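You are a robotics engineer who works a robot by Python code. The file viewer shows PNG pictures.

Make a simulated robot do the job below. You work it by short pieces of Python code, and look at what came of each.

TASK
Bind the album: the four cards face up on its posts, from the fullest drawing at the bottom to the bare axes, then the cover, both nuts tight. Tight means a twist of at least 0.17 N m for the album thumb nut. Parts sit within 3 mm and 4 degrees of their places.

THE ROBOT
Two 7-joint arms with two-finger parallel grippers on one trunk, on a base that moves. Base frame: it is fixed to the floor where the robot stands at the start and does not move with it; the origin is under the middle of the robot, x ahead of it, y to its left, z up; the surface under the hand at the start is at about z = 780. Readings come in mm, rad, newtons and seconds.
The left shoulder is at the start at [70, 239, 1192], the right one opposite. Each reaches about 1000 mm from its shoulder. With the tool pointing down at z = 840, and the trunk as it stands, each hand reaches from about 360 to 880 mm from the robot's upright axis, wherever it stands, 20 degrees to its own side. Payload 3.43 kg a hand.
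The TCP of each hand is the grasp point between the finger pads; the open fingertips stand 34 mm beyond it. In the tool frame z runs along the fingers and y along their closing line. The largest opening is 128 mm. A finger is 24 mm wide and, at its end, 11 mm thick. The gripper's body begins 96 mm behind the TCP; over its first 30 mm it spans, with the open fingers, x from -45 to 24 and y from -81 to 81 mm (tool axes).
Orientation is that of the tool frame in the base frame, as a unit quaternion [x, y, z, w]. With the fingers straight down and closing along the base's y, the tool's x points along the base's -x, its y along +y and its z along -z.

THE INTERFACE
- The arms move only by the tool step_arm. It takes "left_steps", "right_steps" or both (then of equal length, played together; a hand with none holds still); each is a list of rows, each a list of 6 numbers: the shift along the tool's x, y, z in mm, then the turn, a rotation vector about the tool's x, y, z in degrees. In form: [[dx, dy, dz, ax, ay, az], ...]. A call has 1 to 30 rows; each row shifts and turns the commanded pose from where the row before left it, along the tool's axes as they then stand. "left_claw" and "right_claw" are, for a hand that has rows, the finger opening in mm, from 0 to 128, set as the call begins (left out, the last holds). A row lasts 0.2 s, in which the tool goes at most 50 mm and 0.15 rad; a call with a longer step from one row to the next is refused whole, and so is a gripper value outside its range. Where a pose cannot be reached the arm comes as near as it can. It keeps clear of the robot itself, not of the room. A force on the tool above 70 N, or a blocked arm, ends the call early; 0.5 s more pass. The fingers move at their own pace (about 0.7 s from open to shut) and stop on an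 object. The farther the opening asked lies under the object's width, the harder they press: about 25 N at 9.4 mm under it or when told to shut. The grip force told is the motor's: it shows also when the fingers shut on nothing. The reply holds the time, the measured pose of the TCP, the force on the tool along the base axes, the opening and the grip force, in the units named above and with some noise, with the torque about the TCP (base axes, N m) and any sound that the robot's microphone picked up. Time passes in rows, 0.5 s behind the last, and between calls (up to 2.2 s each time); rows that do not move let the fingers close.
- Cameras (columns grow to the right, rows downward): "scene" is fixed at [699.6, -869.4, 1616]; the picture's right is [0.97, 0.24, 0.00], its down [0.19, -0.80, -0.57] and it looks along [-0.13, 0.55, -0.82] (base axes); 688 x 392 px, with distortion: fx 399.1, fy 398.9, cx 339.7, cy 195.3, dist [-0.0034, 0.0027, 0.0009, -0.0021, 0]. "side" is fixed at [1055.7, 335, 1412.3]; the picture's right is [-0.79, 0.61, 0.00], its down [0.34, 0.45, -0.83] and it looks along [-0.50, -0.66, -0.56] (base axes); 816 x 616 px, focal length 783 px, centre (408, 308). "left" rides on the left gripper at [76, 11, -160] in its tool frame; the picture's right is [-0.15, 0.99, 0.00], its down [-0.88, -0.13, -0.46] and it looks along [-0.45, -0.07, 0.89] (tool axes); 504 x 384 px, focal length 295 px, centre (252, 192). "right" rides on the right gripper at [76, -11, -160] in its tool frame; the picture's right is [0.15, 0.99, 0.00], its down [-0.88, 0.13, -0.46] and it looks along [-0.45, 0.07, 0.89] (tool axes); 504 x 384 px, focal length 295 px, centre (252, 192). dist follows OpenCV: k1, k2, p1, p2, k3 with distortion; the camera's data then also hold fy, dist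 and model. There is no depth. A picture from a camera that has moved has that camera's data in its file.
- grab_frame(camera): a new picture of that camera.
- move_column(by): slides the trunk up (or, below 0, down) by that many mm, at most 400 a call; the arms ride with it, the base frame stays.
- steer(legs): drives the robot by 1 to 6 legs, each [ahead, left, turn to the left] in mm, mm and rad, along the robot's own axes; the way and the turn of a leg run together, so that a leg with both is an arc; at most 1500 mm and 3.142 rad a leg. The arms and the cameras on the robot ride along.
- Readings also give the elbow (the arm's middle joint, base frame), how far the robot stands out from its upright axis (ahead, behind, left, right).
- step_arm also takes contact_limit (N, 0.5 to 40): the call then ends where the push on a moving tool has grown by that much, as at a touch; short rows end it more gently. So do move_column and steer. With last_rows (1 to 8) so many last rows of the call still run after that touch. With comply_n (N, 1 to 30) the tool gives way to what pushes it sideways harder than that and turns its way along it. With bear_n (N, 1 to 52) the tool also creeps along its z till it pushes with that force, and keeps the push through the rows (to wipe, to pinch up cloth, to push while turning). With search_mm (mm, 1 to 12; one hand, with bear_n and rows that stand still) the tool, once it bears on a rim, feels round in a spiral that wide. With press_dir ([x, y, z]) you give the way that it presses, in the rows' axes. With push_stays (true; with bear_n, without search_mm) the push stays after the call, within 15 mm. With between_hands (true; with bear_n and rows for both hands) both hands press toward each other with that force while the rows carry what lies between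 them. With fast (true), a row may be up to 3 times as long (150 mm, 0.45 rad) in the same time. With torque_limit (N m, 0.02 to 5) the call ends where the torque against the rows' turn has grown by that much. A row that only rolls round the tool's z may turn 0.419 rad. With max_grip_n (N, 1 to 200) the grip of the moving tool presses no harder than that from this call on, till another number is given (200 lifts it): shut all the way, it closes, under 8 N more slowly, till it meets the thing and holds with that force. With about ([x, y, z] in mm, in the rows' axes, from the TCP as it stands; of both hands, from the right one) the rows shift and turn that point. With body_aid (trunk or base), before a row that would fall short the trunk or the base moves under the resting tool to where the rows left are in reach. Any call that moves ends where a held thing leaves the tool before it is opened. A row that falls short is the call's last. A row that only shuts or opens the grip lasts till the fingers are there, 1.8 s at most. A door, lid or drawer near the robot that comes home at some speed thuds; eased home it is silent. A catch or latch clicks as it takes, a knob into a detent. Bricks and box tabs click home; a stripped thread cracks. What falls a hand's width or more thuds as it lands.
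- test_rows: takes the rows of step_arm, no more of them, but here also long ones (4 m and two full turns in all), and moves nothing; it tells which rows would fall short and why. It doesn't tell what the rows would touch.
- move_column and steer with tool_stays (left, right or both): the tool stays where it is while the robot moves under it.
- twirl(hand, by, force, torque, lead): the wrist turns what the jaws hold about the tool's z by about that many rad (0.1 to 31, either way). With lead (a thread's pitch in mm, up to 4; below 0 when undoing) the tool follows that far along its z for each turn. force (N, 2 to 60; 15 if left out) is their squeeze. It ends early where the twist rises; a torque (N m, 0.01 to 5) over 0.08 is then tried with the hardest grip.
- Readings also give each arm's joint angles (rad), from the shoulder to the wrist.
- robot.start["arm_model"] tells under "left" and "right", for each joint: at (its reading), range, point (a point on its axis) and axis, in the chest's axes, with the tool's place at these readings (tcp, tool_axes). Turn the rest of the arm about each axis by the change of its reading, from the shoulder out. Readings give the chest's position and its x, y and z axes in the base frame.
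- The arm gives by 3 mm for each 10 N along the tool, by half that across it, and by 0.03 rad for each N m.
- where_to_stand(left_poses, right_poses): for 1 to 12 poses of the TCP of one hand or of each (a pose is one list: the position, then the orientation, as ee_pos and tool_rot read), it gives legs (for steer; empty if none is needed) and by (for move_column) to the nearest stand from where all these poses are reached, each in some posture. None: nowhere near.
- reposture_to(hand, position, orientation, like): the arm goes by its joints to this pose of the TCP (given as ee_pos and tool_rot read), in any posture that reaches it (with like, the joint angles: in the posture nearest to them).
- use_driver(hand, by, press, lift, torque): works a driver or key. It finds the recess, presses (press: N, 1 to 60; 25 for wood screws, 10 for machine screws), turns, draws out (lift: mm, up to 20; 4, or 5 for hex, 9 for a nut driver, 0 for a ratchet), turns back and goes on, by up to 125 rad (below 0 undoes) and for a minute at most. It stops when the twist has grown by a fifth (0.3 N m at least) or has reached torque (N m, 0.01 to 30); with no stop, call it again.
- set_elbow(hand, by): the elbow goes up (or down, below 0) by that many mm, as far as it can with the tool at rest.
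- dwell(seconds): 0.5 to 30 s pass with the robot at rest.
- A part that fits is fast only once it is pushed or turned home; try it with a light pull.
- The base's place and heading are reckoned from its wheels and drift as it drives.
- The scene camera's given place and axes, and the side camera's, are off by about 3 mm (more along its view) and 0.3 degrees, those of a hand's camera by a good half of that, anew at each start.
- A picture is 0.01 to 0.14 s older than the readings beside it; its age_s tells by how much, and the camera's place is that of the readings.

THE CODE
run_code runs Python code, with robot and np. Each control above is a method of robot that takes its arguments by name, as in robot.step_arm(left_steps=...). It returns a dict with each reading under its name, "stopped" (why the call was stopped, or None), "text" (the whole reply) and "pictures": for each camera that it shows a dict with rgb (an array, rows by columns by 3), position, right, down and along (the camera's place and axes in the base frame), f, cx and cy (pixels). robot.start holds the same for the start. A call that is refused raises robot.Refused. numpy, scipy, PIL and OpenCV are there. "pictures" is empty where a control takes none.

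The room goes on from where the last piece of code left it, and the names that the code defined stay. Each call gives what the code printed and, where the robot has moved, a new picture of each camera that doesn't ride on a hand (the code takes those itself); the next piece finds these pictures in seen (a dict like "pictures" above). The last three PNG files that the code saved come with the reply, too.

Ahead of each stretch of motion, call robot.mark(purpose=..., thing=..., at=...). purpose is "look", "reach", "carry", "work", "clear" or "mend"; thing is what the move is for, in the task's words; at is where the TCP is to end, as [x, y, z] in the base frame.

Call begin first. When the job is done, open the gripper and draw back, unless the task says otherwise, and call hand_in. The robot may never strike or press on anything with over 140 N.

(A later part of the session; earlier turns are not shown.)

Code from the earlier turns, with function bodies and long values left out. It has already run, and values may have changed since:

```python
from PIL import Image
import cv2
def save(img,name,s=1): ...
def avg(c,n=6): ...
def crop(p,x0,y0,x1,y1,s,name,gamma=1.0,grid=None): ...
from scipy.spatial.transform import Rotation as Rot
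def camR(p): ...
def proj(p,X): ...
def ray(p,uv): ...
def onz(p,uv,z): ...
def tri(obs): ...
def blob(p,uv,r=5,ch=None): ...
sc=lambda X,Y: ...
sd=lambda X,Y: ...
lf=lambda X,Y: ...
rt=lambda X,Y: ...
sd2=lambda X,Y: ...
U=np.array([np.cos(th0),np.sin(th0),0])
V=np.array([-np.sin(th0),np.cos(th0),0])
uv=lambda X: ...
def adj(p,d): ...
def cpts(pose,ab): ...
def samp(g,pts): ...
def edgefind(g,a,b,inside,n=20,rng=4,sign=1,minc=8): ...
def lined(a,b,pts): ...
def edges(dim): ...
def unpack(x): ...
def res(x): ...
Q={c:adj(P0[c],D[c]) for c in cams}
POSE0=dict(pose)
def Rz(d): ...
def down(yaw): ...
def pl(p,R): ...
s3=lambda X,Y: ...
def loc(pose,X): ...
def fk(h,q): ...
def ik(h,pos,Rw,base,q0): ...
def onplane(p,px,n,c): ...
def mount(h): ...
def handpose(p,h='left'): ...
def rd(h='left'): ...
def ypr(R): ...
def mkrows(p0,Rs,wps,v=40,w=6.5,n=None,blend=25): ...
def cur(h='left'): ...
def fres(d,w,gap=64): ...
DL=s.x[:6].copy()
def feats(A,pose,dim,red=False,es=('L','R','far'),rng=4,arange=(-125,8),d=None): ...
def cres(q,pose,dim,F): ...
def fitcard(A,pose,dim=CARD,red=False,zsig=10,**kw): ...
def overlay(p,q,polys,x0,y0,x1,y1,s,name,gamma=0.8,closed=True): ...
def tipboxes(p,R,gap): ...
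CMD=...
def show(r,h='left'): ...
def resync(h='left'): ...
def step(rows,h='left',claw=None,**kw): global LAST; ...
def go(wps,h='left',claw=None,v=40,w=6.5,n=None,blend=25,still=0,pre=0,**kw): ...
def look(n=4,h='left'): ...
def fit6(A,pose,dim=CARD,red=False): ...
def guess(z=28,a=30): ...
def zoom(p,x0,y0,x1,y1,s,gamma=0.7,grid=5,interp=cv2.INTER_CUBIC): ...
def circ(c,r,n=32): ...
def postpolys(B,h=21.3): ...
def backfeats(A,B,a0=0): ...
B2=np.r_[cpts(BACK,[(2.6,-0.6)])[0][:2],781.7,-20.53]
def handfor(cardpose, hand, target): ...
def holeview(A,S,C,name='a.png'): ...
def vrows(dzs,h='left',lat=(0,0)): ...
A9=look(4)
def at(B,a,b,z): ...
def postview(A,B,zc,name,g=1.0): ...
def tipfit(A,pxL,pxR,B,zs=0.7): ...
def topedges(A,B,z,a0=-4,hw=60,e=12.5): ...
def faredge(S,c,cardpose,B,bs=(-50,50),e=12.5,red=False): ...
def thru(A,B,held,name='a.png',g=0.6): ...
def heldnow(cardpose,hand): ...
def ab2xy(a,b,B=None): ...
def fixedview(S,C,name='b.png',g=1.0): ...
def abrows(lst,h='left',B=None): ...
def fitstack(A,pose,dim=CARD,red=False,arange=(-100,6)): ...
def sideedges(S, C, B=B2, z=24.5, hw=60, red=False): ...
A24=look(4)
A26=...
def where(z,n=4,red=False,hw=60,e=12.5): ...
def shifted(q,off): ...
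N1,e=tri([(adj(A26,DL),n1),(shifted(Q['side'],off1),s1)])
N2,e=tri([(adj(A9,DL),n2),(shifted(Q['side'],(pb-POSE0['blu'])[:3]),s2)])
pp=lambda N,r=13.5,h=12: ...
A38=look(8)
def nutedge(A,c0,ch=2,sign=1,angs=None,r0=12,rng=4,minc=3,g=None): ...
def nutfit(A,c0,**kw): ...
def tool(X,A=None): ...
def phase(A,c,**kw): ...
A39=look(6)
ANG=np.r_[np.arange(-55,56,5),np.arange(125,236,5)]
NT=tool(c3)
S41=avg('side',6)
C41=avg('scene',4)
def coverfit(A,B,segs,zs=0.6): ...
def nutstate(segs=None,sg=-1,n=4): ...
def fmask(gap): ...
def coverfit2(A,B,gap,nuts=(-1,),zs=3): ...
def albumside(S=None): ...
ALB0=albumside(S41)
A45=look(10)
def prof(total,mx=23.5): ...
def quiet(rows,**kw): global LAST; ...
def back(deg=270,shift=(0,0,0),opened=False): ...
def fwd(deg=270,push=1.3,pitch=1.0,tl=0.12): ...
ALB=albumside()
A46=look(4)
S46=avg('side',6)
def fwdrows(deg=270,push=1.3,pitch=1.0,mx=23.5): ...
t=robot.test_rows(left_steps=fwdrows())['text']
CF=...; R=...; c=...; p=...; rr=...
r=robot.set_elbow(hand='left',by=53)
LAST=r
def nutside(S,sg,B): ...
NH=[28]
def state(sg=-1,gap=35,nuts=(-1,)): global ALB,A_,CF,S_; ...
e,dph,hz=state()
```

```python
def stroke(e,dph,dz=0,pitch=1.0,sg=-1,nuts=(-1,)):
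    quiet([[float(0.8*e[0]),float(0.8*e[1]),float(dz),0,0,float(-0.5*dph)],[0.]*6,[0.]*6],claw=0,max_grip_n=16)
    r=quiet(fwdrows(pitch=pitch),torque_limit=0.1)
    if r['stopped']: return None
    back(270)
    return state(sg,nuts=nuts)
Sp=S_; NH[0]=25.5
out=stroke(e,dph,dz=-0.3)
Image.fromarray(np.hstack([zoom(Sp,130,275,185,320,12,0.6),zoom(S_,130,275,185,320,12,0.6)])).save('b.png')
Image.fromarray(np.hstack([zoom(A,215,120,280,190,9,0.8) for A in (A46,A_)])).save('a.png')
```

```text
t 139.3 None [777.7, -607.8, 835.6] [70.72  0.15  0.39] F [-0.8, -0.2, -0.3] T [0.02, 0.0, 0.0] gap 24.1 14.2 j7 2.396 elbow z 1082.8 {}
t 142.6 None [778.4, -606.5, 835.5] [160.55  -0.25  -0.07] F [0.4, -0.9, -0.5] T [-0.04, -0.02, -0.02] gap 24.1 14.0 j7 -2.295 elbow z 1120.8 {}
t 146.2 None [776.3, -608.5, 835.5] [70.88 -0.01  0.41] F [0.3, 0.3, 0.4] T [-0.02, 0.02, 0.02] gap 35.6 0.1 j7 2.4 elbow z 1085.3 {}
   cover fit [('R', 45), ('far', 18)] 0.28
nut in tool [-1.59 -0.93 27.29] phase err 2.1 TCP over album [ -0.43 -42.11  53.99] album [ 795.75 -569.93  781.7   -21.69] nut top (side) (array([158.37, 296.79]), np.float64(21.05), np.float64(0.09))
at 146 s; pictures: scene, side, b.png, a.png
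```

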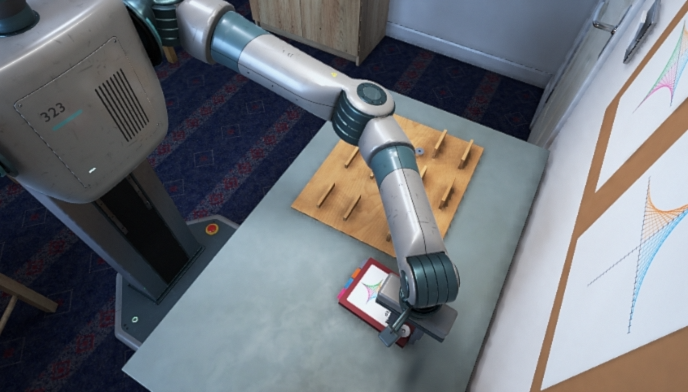

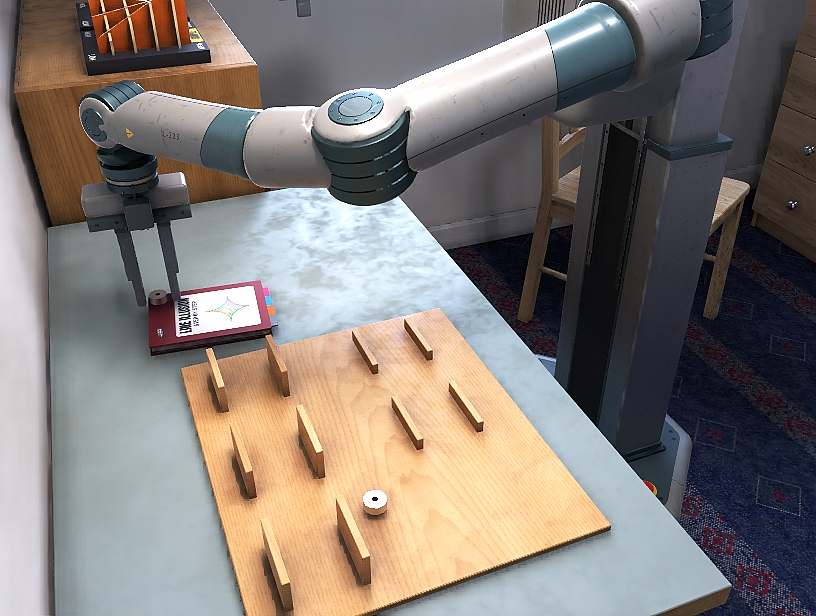

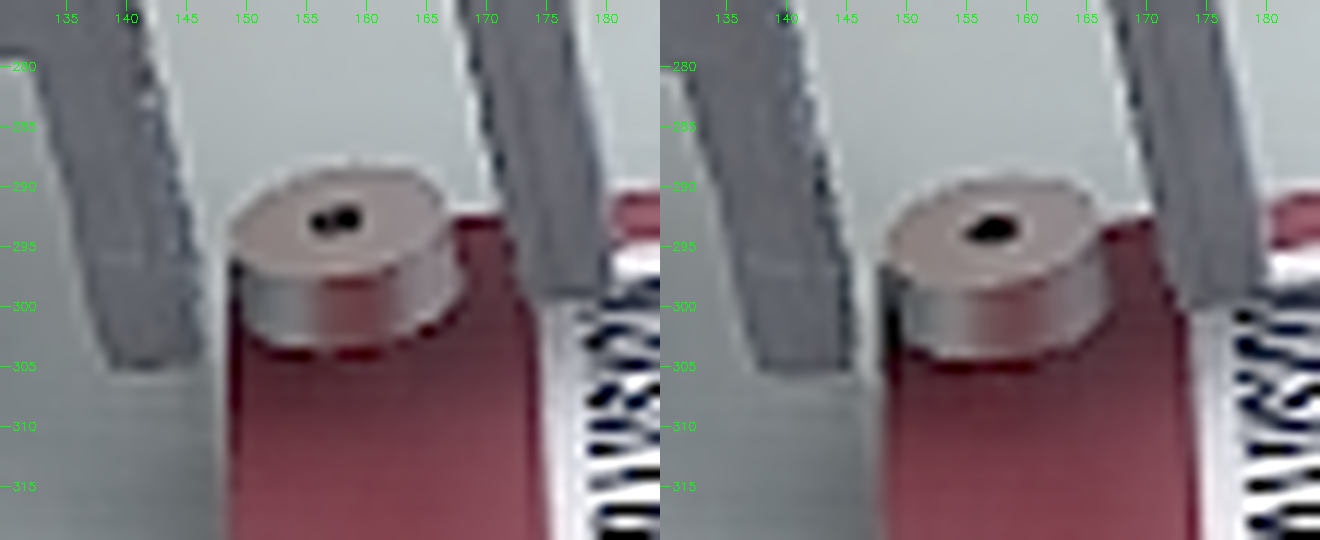

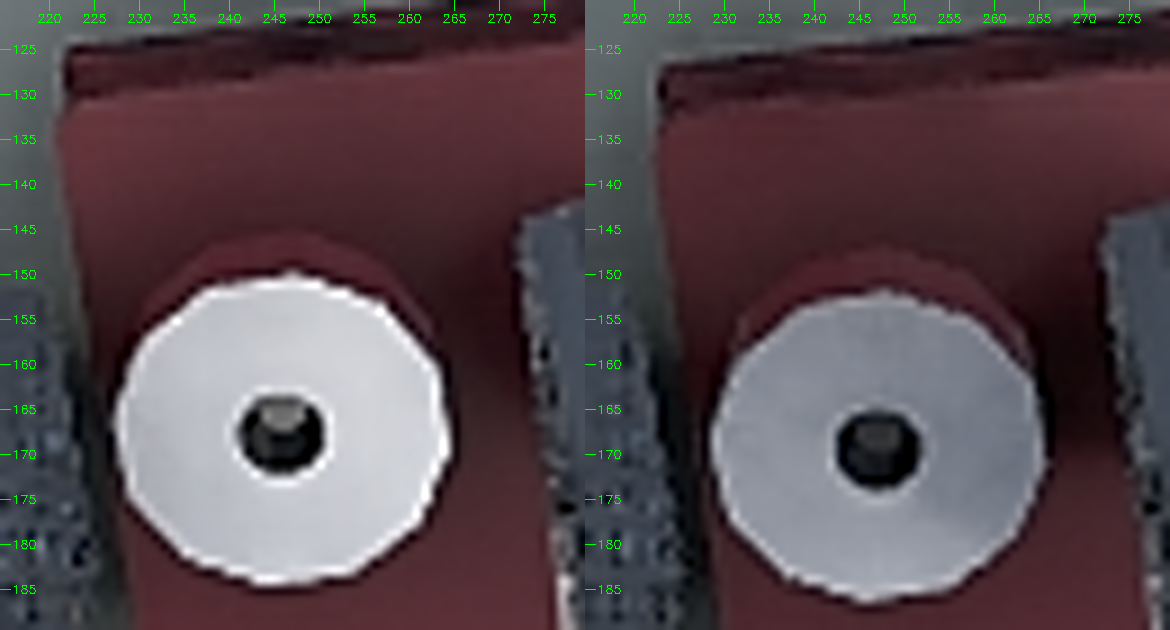

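```python
def state(sg=-1,gap=35,nuts=(-1,)):
    global CF,ALB,A_,S_
    A_=look(4); S_=avg('side',6); p,R=CMD['left']; c,rr,k,sd_=nutfit(A_,p+R.apply(NT),angs=None if gap>30 else ANG); CF=coverfit2(A_,CF,gap,nuts); ALB=albumside(S_)
    dph=(phase(A_,c)[12][1]-ypr(R)[0]+15)%30-15 if gap>30 else 0
    l=loc(CF,c); cam=loc(CF,adj(A_,DL)['position']); d=l-cam; h=l[2]+d[2]*((AXB[sg]-l[:2])@d[:2])/(d[:2]@d[:2])
    print('  >> nut in tool',tool(c),'phase',round(dph,1),'TCP over album',loc(CF,p),'album',ALB,'nut top',round(h,2)); return tool(c),h,loc(CF,p)[2]
AXB={-1:np.array([0.3,-40.75]),1:np.array([0.3,39.3])}
def stroke(dz=0,sg=-1,nuts=(-1,),mx=23.5,deg=270,push=1.5):
    quiet([[0,0,float(dz),0,0,0],[0.]*6,[0.]*6],claw=0,max_grip_n=16)
    r=quiet(fwdrows(deg,push=push,mx=mx),torque_limit=0.1)
    if r['stopped']: return None
    back(deg)
    return state(sg,nuts=nuts)
ims=[];ims2=[]
for i in range(4):
    y0=ALB[3]; out=stroke()
    if out is None: break
    ims.append(zoom(S_,135,280,180,315,8,0.6)); ims2.append(zoom(A_,225,140,270,190,8,0.6))
    if abs(ALB[3]-y0)>1.5 or np.abs(out[0][:2]).max()>3 or out[2]<49.5 or out[1]<23.6: break
Image.fromarray(np.vstack([np.hstack(ims),np.hstack(ims2)])).save('a.png')
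```

```text
t 147.4 None [776.6, -608.3, 835.3] [70.62  0.05  0.32] F [1.4, -0.4, 0.1] T [-0.09, -0.04, -0.02] gap 24.1 13.5 j7 2.4 elbow z 1085.3 {}
t 150.9 None [777.9, -607.8, 834.5] [160.77  -0.02  -0.11] F [0.3, -1.1, 0.3] T [-0.04, -0.01, 0.03] gap 24.1 13.7 j7 -2.285 elbow z 1120.2 {}
t 154.7 None [777.4, -606.2, 834.2] [70.72 -0.08  0.51] F [0.3, -0.2, -0.2] T [0.01, 0.01, 0.0] gap 35.2 0.0 j7 2.396 elbow z 1087.6 {}
   cover fit [('R', 45), ('far', 19)] 0.24
  >> nut in tool [-0.54  0.08 27.3 ] phase 3.3 TCP over album [  0.53 -40.87  52.56] album [ 794.89 -570.02  781.7   -22.11] nut top 26.34
t 156.4 None [777.8, -606.4, 834.4] [70.72 -0.04  0.25] F [0.7, -0.5, -0.1] T [-0.03, -0.08, 0.0] gap 24.0 13.9 j7 2.4 elbow z 1087.9 {}
t 158.4 stopped in row 6 (left hand): the torque grew by the amount asked; the commanded pose is now the measured one [776.3, -607.4, 832.4] [-37.34   0.25   0.04] F [1.3, -0.2, 0.4] T [0.0, 0.06, -0.08] gap 22.4 13.8 j7 0.527 elbow z 1101.8 {}
at 158 s; pictures: scene, side, a.png
```

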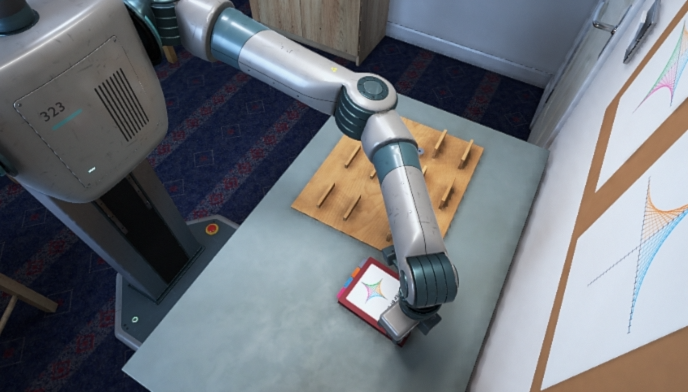

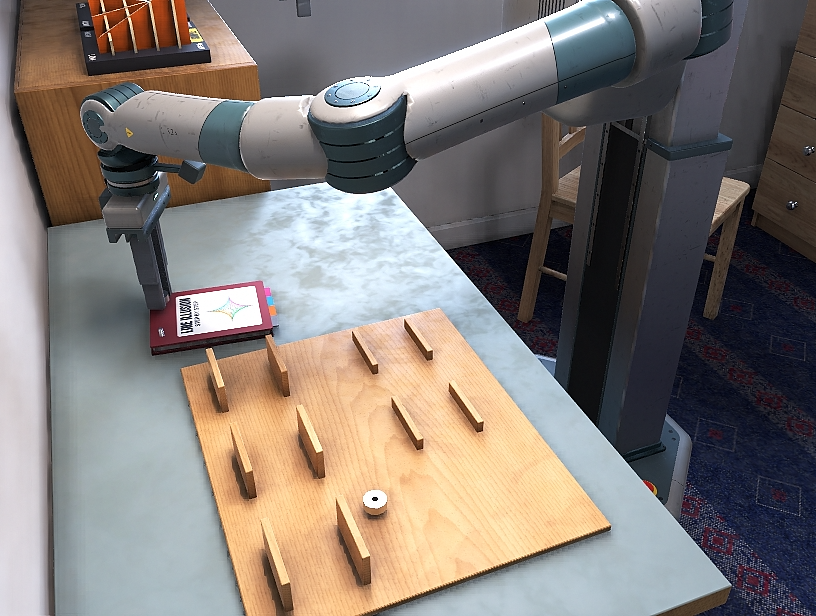

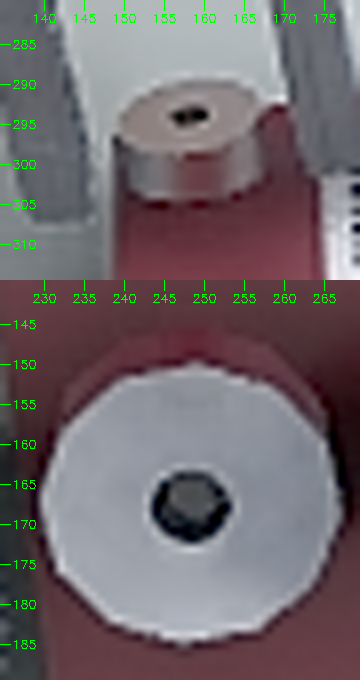

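```python
print(LAST['text'])
out=state(gap=23)
crop(A_,170,100,340,220,8,'a.png',0.7,10)
C_=avg('scene',4)
Image.fromarray(np.hstack([zoom(S_,130,270,195,330,11,0.6),zoom(C_,370,295,435,355,11,0.6)])).save('b.png')
```

```text
t: 158.4
left_ee_pos: [776.3, -607.4, 832.4]
left_tool_rot: [0.32, 0.947, 0.001, -0.002]
left_contact_force: [1.3, -0.2, 0.4]
left_wrist_torque: [0.0, 0.06, -0.08]
left_finger_gap: 22.4
left_gripper_force: 13.8
left_joint angles: [1.36, 0.155, -1.506, 1.065, 1.374, -1.497, 0.527]
left_elbow: [617.3, -307.6, 1101.8]
right_ee_pos: [295.7, -1010.8, 1088.2]
right_tool_rot: [0.134, 0.991, 0.001, -0.001]
right_contact_force: [1.0, -0.2, 1.0]
right_wrist_torque: [0.04, -0.01, -0.03]
right_finger_gap: 127.7
right_gripper_force: 0.1
right_joint angles: [0.7, 1.553, -0.251, 2.224, -1.299, 1.929, -2.431]
right_elbow: [-3.2, -1110.6, 1199.1]
left joints allow a turn about the tool's z of: [3.491, -2.443]
trunk travel left (down, up): [-671.0, 269.0]
robot x, y, heading: [72.1, -441.1, -0.268]
stands out: [778.0, 299.0, 347.0, 744.0]
chest position: [76.8, -444.4, 1190.9]
chest axes: [[0.9643, -0.2647, -0.0036], [0.2648, 0.9643, 0.0019], [0.003, -0.0028, 1.0]]
stopped in row 6 (left hand): the torque grew by the amount asked; the commanded pose is now the measured one
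   cover fit [('L', 17), ('R', 27), ('far', 24)] 0.07
  >> nut in tool [-0.71 -0.24 27.3 ] phase 0 TCP over album [  0.32 -40.43  51.21] album [ 794.08 -569.14  781.7   -22.2 ] nut top 25.12
at 158 s; pictures: a.png, b.png
```

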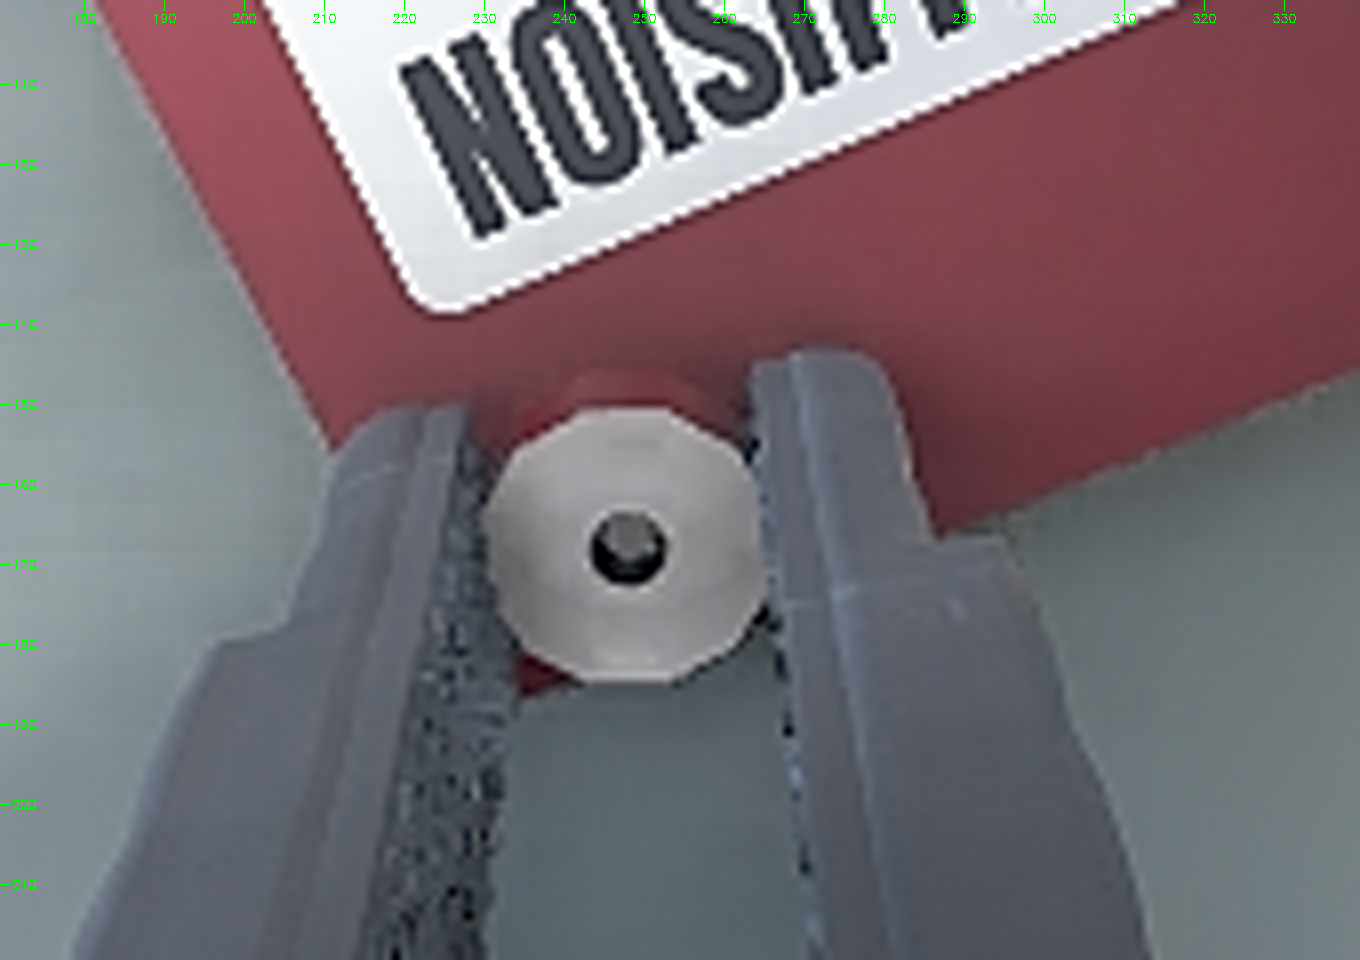

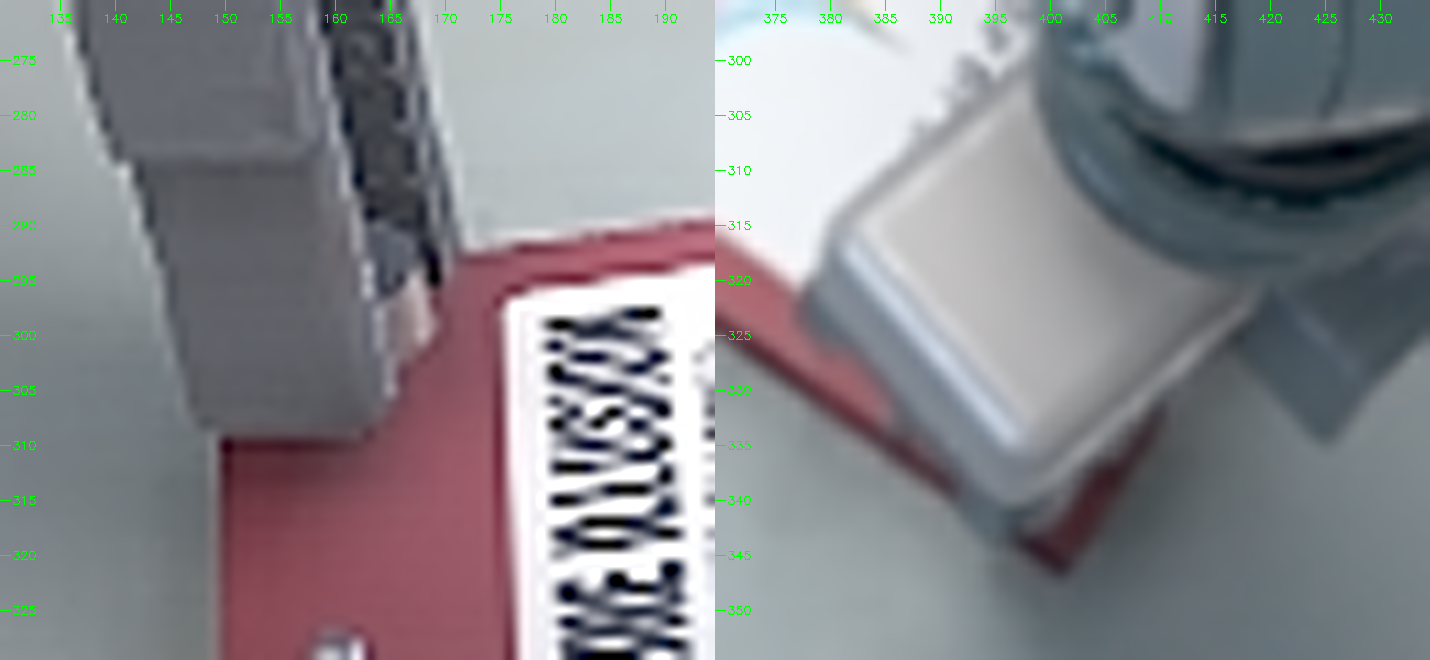

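```python
rows=fwdrows(156,push=0,mx=14); rows[-1][2]-=1.0
r=quiet(rows,torque_limit=0.17)
if not r['stopped']:
    back(270); out=state()
    Image.fromarray(np.hstack([zoom(S_,135,275,180,325,10,0.6),zoom(A_,225,140,270,190,10,0.6)])).save('a.png')
```

```text
t 159.9 stopped in row 4 (left hand): the torque grew by the amount asked; the commanded pose is now the measured one [777.2, -606.9, 832.7] [-65.92   0.45  -0.15] F [0.6, 0.4, 0.3] T [0.0, 0.02, -0.1] gap 22.4 14.5 j7 0.026 elbow z 1107.1 {}
at 160 s; pictures: scene, side
```

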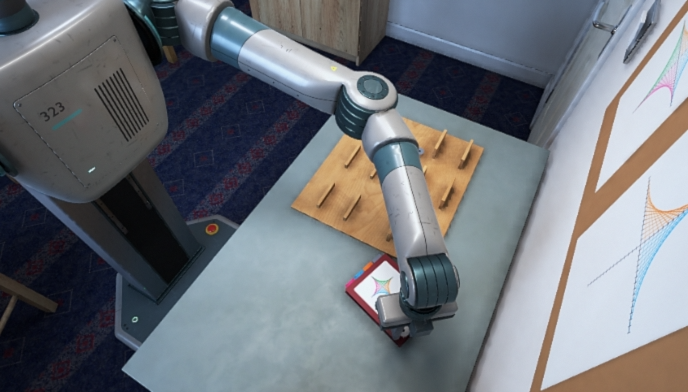

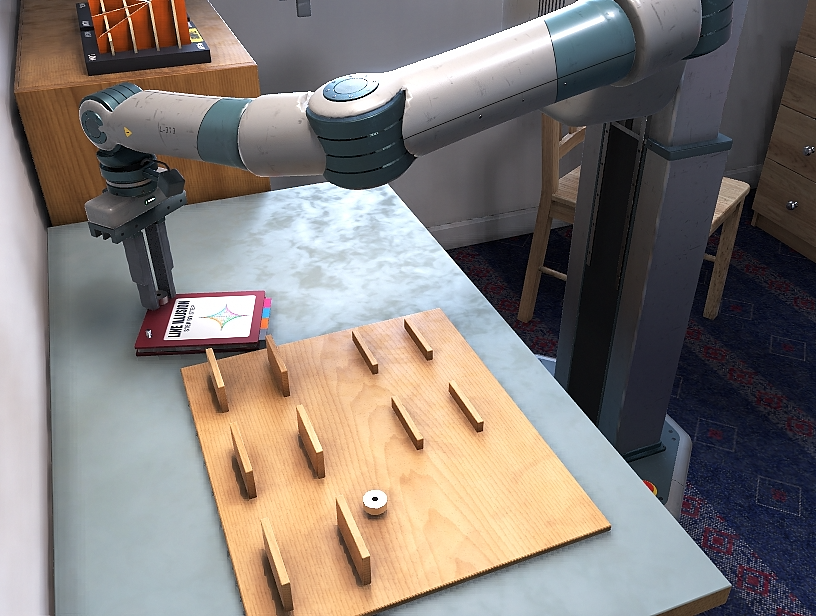

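```python
def rotabout(B,sg,d):
    c=cpts(B,[(0,40*sg)])[0]; return np.r_[c+Rz(d).apply(B[:3]-c),B[3]+d]
A48=look(8); S48=avg('side',10); C48=avg('scene',10)
crop(A48,0,0,504,300,2.5,'a.png',0.7,20)
crop(S48,125,275,305,385,8,'b.png',0.7,10)
Image.fromarray(np.hstack([zoom(C41,325,230,445,355,6,0.7,10),zoom(C48,325,230,445,355,6,0.7,10)])).save('c.png')
q=shifted(Q['side'],(B2-POSE0['back'])[:3])
X=[onz(q,px,792.7) for px in [(135,348),(258,343),(264,291)]]; print(X,np.degrees(np.arctan2(*(X[0]-X[1])[[1,0]])))
w=(slice(430,600),slice(230,600)); print('rack shift px',cv2.phaseCorrelate(S41['rgb'][w].mean(2).astype(np.float64),S48['rgb'][w].mean(2).astype(np.float64)))
```

```text
[array([ 848.41, -525.29,  792.7 ]), array([ 716.02, -437.21,  792.7 ]), array([ 648.44, -543.79,  792.7 ])] -33.63625321288778
rack shift px ((0.4946569306150934, 0.0105256052423357), 0.9939907594750579)
at 160 s; pictures: a.png, b.png, c.png
```

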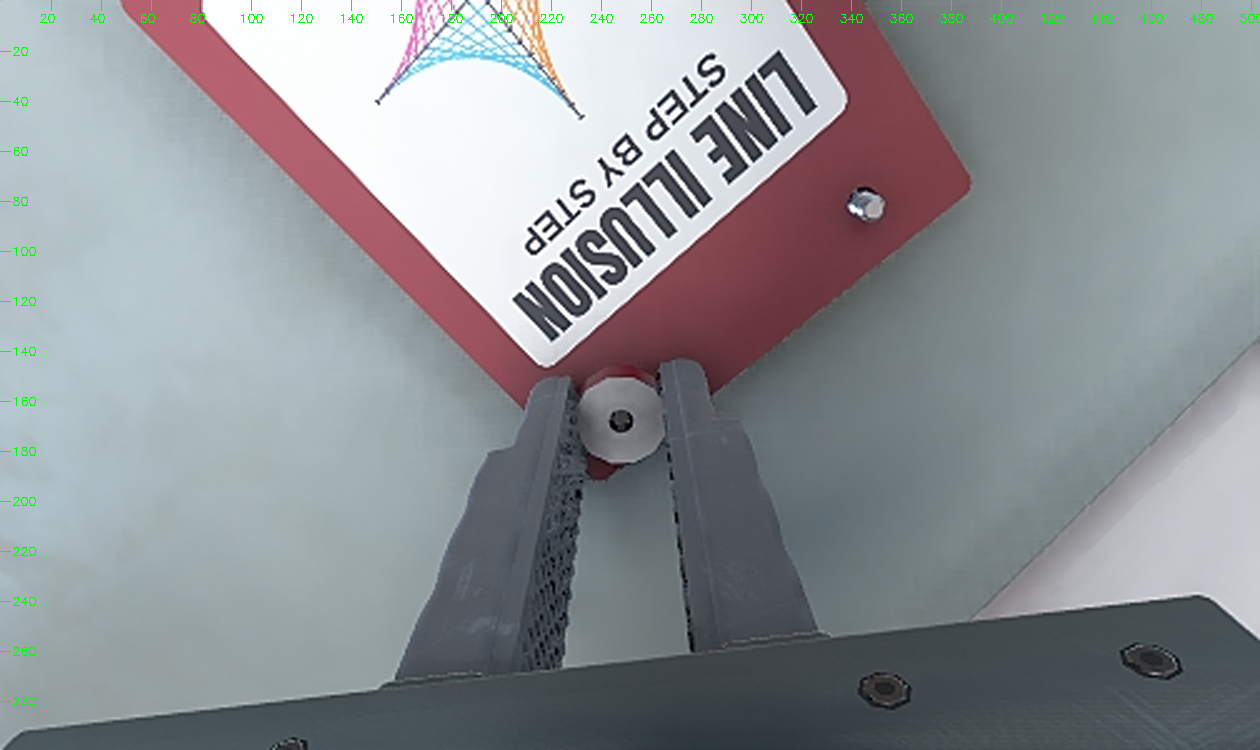

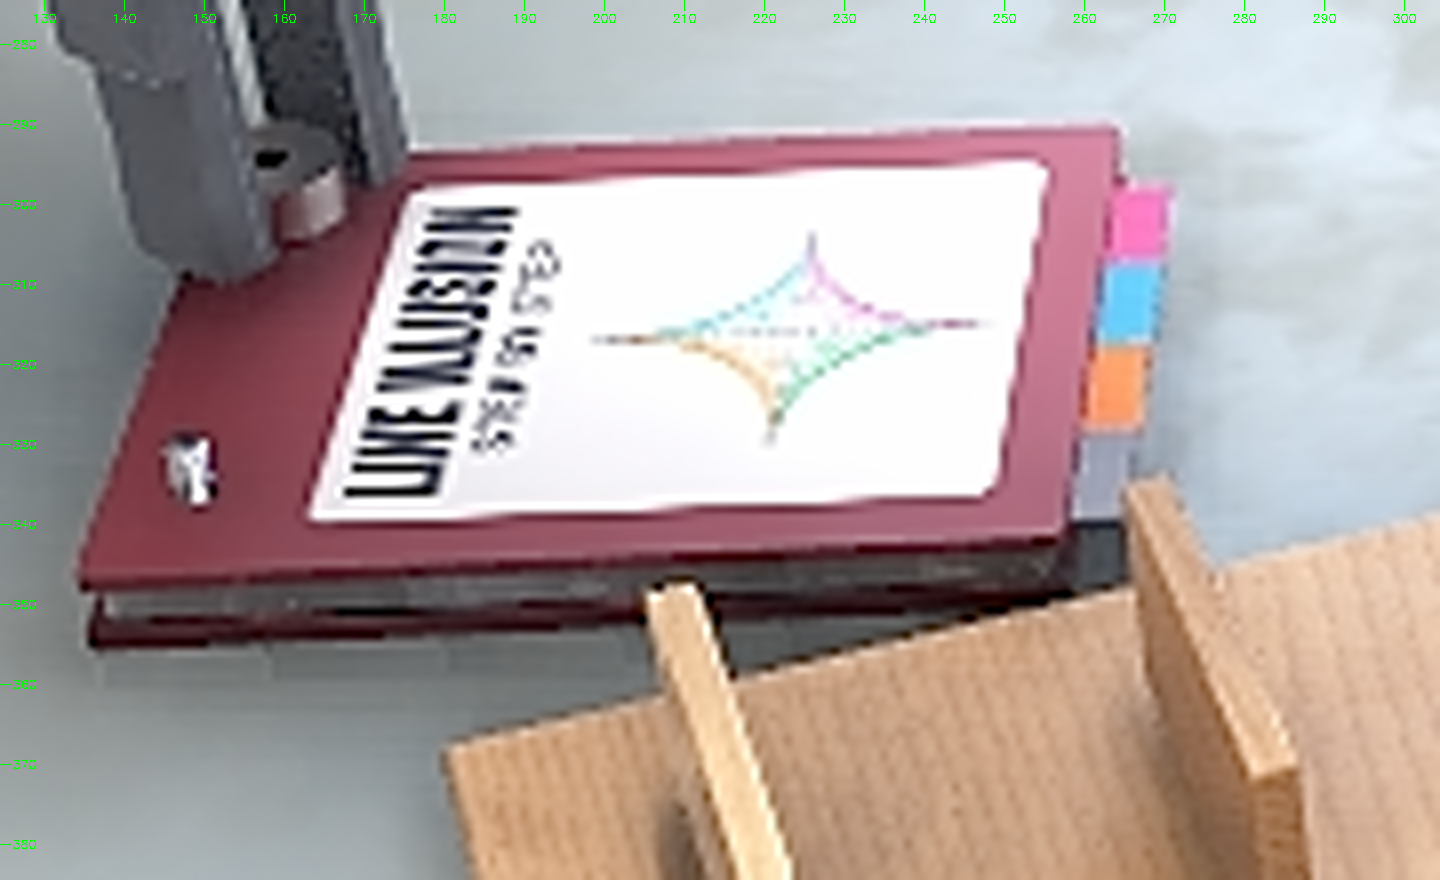

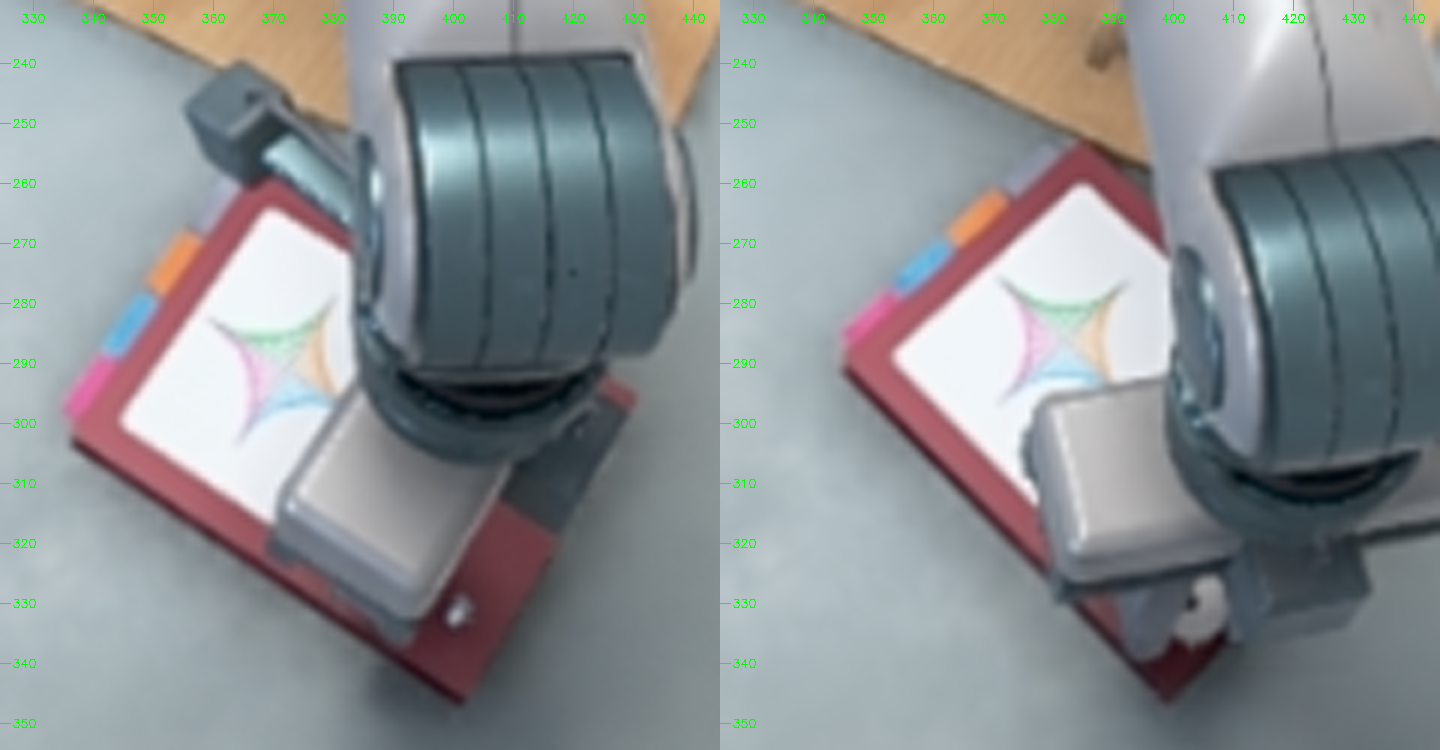

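```python
def shiftpx(a,b,w):
    A=a['rgb'][w].mean(2).astype(np.float32); B=b['rgb'][w].mean(2).astype(np.float32)
    M=np.eye(2,3,dtype=np.float32); cc,M=cv2.findTransformECC(A,B,M,cv2.MOTION_TRANSLATION); return M[:,2],round(cc,3)
print('rack',shiftpx(S41,S48,(slice(380,460),slice(380,500))),shiftpx(S41,S48,(slice(480,600),slice(250,400))))
CF=coverfit2(A48,rotabout(CF,-1,-11.5),23); print(CF,loc(CF,CMD['left'][0]))
for A,y in((A_,-22.2),(A48,CF[3])):
    p,R=A['hand']; c,rr,k,sd_=nutfit(A,p+R.apply(NT),angs=ANG)
    q=adj(A,DL); pts=nutedge(A,c,angs=np.r_[np.arange(-60,60,1),np.arange(120,240,1)]); X=np.array([onz(q,p_,c[2]) for p_ in pts])-c
    t=np.arctan2(X[:,1],X[:,0]); r_=np.hypot(X[:,0],X[:,1]); r_=np.clip(r_-np.median(r_),-.4,.4); z=2*np.mean(r_*np.exp(12j*t)); ph=np.degrees(np.angle(-z))/12
    print('amp',abs(z).round(2),'nut vs hand',((ph-ypr(R)[0]+15)%30-15).round(1),'nut vs album',((ph-y+15)%30-15).round(1))
# second nut: height of its top over the rack board, from the two fixed cameras
s2=blob(S48,(375,498.6),6); c2_=blob(C48,proj(Q['scene'],N2-[2.5,6,-3.5])[0],2)
print('nut top',tri([(Q['side'],s2),(Q['scene'],c2_)]))
for a,b in [((181.0,367.3),(428.0,271.2)),((610.5,525.2),(366.9,102.9))]: print('board corner',tri([(Q['side'],np.array(a)),(Q['scene'],np.array(b))]))
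Image.fromarray(np.hstack([zoom(S48,352,480,398,526,14,0.8),zoom(A9,110,238,156,284,14,0.5)])).save('a.png')
```

```text
rack (array([-0.03, -0.04], dtype=float32), 0.998) (array([0.01, 0.01], dtype=float32), 0.999)
   cover fit [('L', 11), ('R', 36), ('far', 28)] 0.04
[ 799.2  -573.16  781.85  -33.21] [  0.65 -40.41  51.07]
amp 0.17 nut vs hand -7.4 nut vs album 7.4
amp 0.19 nut vs hand -6.9 nut vs album -9.6
nut top (array([ 745.17, -128.06,  801.41]), [array([ 1.9, -0.8]), array([0.7, 0.4])])
board corner (array([ 811.39, -465.06,  791.05]), [array([-0.8,  0.2]), array([-0.4, -0.2])])
board corner (array([573.17,  36.26, 789.74]), [array([ 0.3, -0.2]), array([0.1, 0.1])])
at 160 s; pictures: a.png
```

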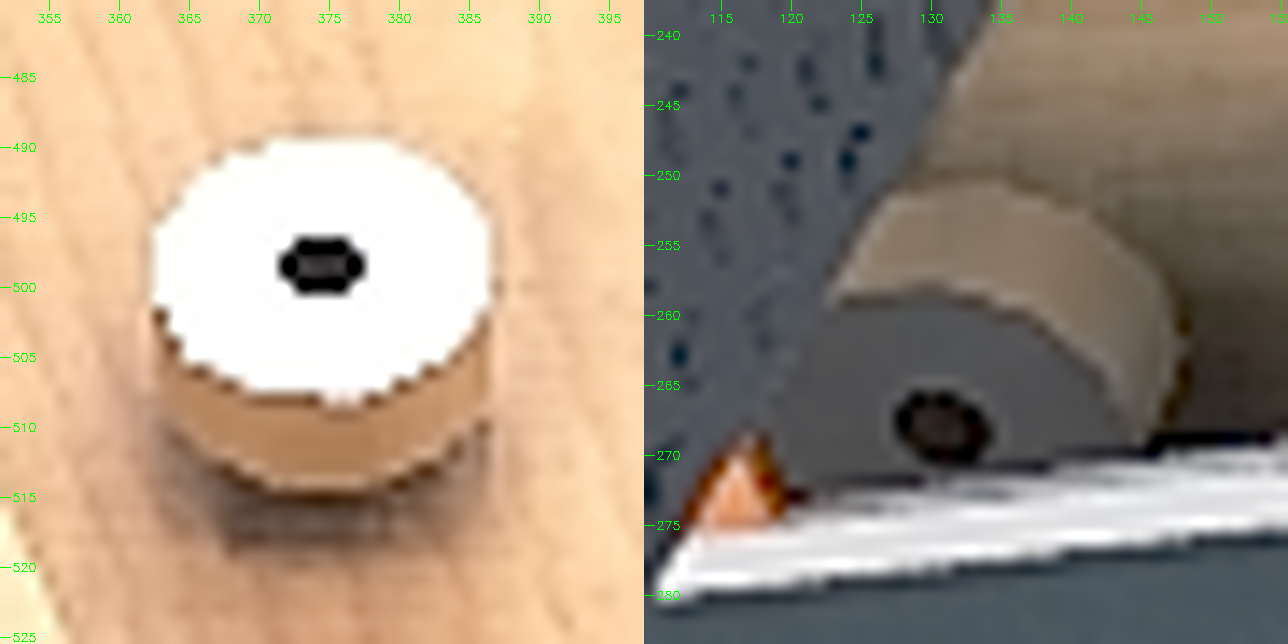

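```python
from scipy.ndimage import gaussian_filter
def rect(A,z,dxy,us,vs):
    UU,VV=np.meshgrid(us,vs,indexing='ij'); X=UU[...,None]*U+VV[...,None]*V+np.r_[dxy,z]
    g=np.log(A['rgb'].mean(2)+5); im=samp(g,proj(adj(A,DL),X.reshape(-1,3))).reshape(UU.shape); return gaussian_filter(im,1.5)-gaussian_filter(im,8)
cs={}
for nm,A in(('24',A24),('26',A26),('38',A38),('39',A39)): cs[nm]=nutfit(A,np.r_[N1[:2],798.3])[0][:2]-N1[:2]
us=np.arange(722,744,0.5); vs=np.arange(-158,-128,0.5)
for n1_,A1_ in(('24',A24),('26',A26)):
  for n2_,A2_ in(('38',A38),('39',A39)):
    zs=np.arange(776,794,0.25); cc=[np.corrcoef(rect(A1_,z,cs[n1_],us,vs).ravel(),rect(A2_,z,cs[n2_],us,vs).ravel())[0,1] for z in zs]
    print(n1_,n2_,'nut height',798.3-zs[np.argmax(cc)],round(max(cc),2))
q=adj(A48,DL); p,R=A48['hand']
c,rr,k,sd_=nutfit(A48,p+R.apply([0,0,26.2]),angs=ANG)
Image.fromarray(np.hstack([zoom(A48,238,158,258,178,26,0.5),overlay(A48,q,[circ(c,3.2),circ(c,3.2),circ(c-[0,0,2],2),circ(c-[0,0,2],2),circ(c-[0,0,4],2)],238,158,258,178,26,None,0.5)])).save('a.png')
```

```text
24 38 nut height 14.049999999999955 0.75
24 39 nut height 13.799999999999955 0.67
26 38 nut height 14.299999999999955 0.73
26 39 nut height 14.049999999999955 0.67
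at 160 s; pictures: a.png
```

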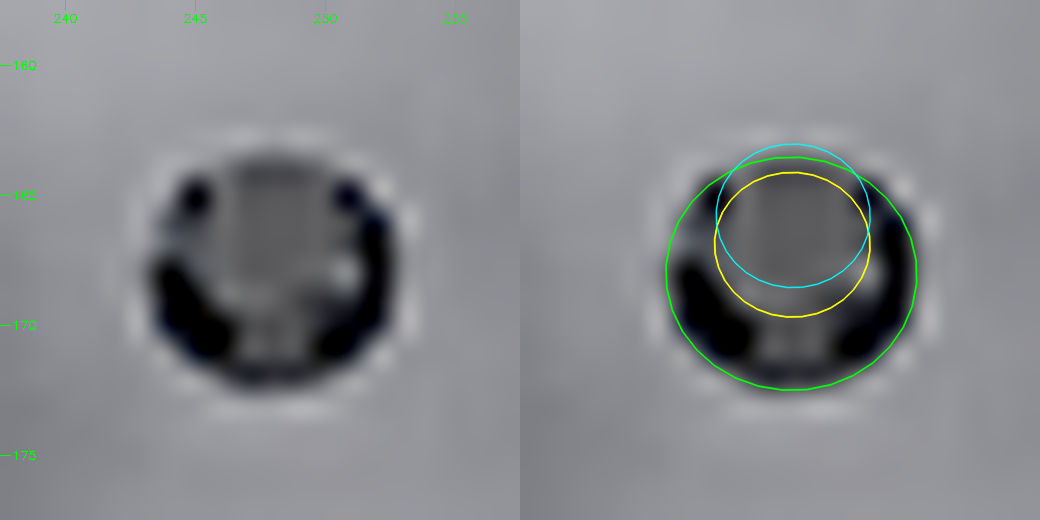

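```python
robot.mark(purpose='mend',thing='album',at=CMD['left'][0].tolist())
r=quiet([[0,0,0,0,0,a] for a in [-1,-2,-2.5,-2.5,-2.5,-2,-1]])
CF=rotabout(CF,-1,12.5); ALB=rotabout(ALB,-1,1.5)
A49=look(4); S49=avg('side',6)
crop(A49,0,0,504,300,2.5,'a.png',0.7,20)
crop(S49,125,275,305,385,7,'b.png',0.7,10)
try:
    print(albumside(S49),ALB0)
except Exception as ex: print(ex)
```

```text
t 161.7 None [777.5, -606.9, 833.2] [-52.72   0.31  -0.15] F [0.6, -1.0, -0.2] T [0.03, -0.05, -0.11] gap 22.4 15.0 j7 0.257 elbow z 1106.5 {}
[ 793.69 -568.36  781.7   -21.14] [ 792.88 -569.58  781.7   -20.65]
at 162 s; pictures: scene, side, a.png, b.png
```

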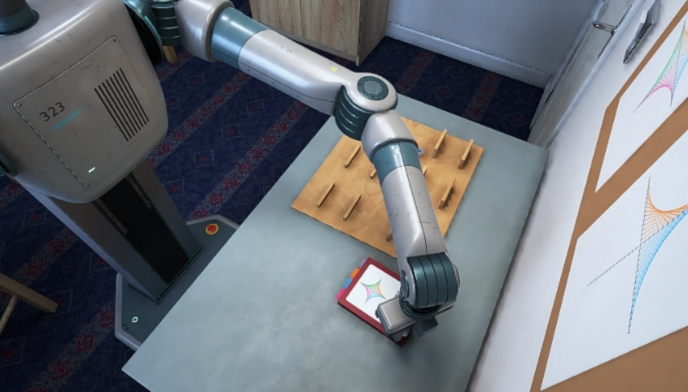

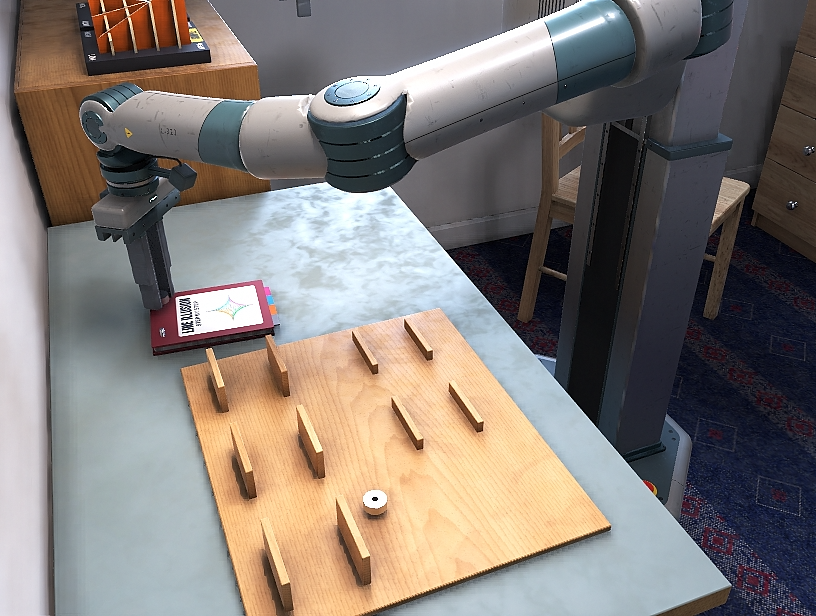

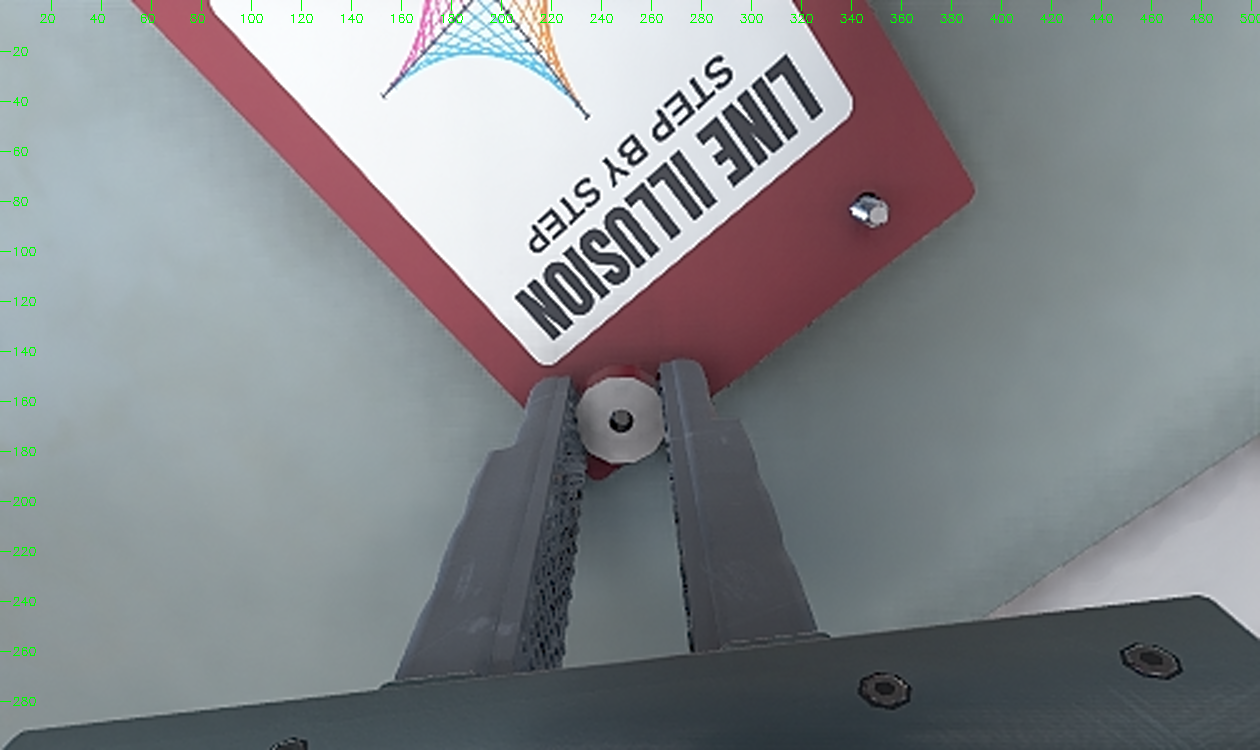

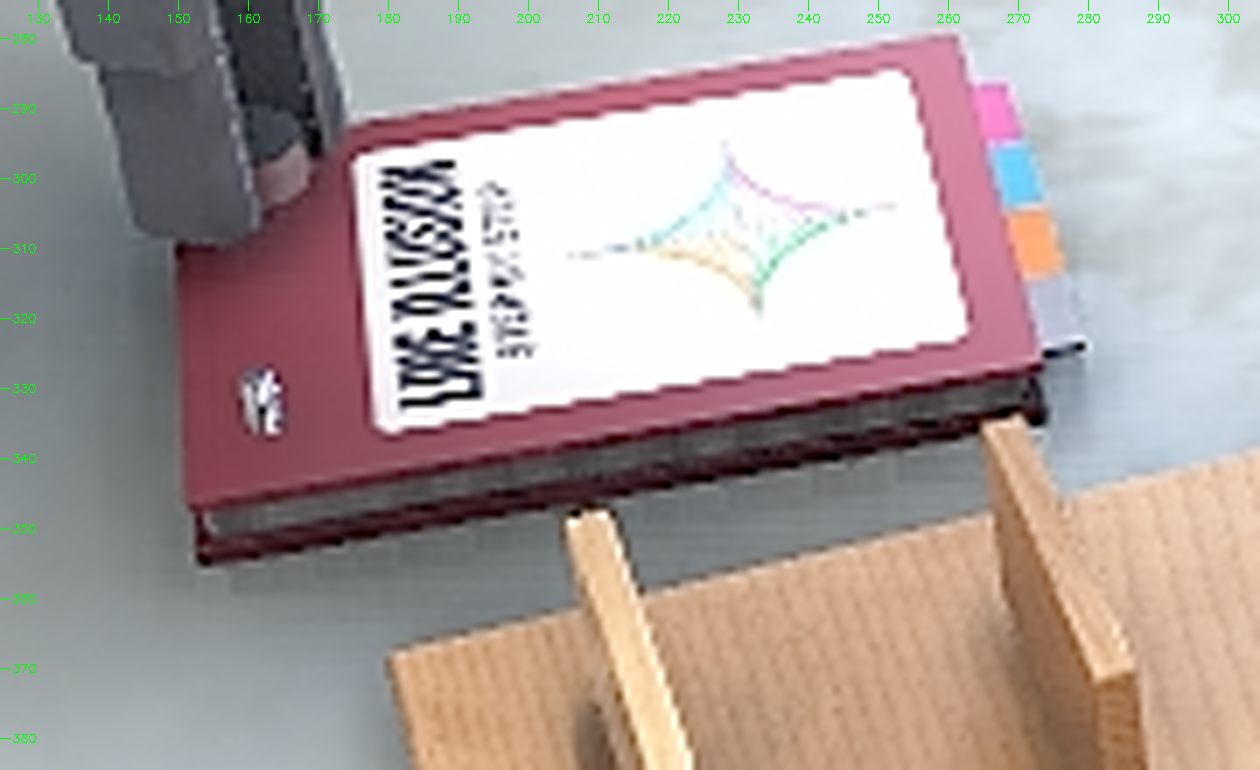

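```python
robot.mark(purpose='work',thing='first album thumb nut',at=CMD['left'][0].tolist())
def nutphase(A,y,depth=26):
    p,R=A['hand']; c,rr,k,sd_=nutfit(A,p+R.apply([0,0,depth]),angs=ANG)
    q=adj(A,DL); pts=nutedge(A,c,angs=np.r_[np.arange(-60,60,1),np.arange(120,240,1)]); X=np.array([onz(q,p_,c[2]) for p_ in pts])-c
    t=np.arctan2(X[:,1],X[:,0]); r_=np.hypot(X[:,0],X[:,1]); r_=np.clip(r_-np.median(r_),-.4,.4); z=2*np.mean(r_*np.exp(12j*t)); ph=np.degrees(np.angle(-z))/12
    return ((ph-ypr(R)[0]+15)%30-15).round(1),((ph-y+15)%30-15).round(1)
def tstate(nuts=(-1,)):
    global CF,ALB,A_
    A_=look(4); CF=coverfit2(A_,CF,23,nuts); ALB=albumside(); print('  >> TCP',loc(CF,CMD['left'][0]),'yaw',CF[3].round(2),ALB[3].round(2),'nut vs hand, album',nutphase(A_,CF[3]))
tstate()
r=quiet([[0,0,1.2,0,0,0.3],[0,0,1.3,0,0,0.3],[0,0,1.1,0,0,0.4],[0,0,0,0,0,1],[0,0,0,0,0,1],[0,0,0,0,0,1]],claw=0,max_grip_n=30)
tstate()
```

```text
cover fit [('L', 11), ('R', 36), ('far', 28)] 0.05
  >> TCP [  0.61 -40.37  51.17] yaw -21.15 -21.17 nut vs hand, album (np.float64(-7.3), np.float64(-8.8))
t 163.2 None [778.1, -608.5, 832.2] [-55.79   0.46  -0.11] F [-0.5, 2.1, 6.8] T [0.03, 0.0, 0.19] gap 22.7 24.9 j7 0.197 elbow z 1104.7 {}
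   cover fit [('L', 11), ('R', 36), ('far', 28)] 0.07
  >> TCP [  0.63 -40.48  51.13] yaw -22.17 -22.17 nut vs hand, album (np.float64(-7.3), np.float64(-11.0))
at 163 s; pictures: scene, side
```

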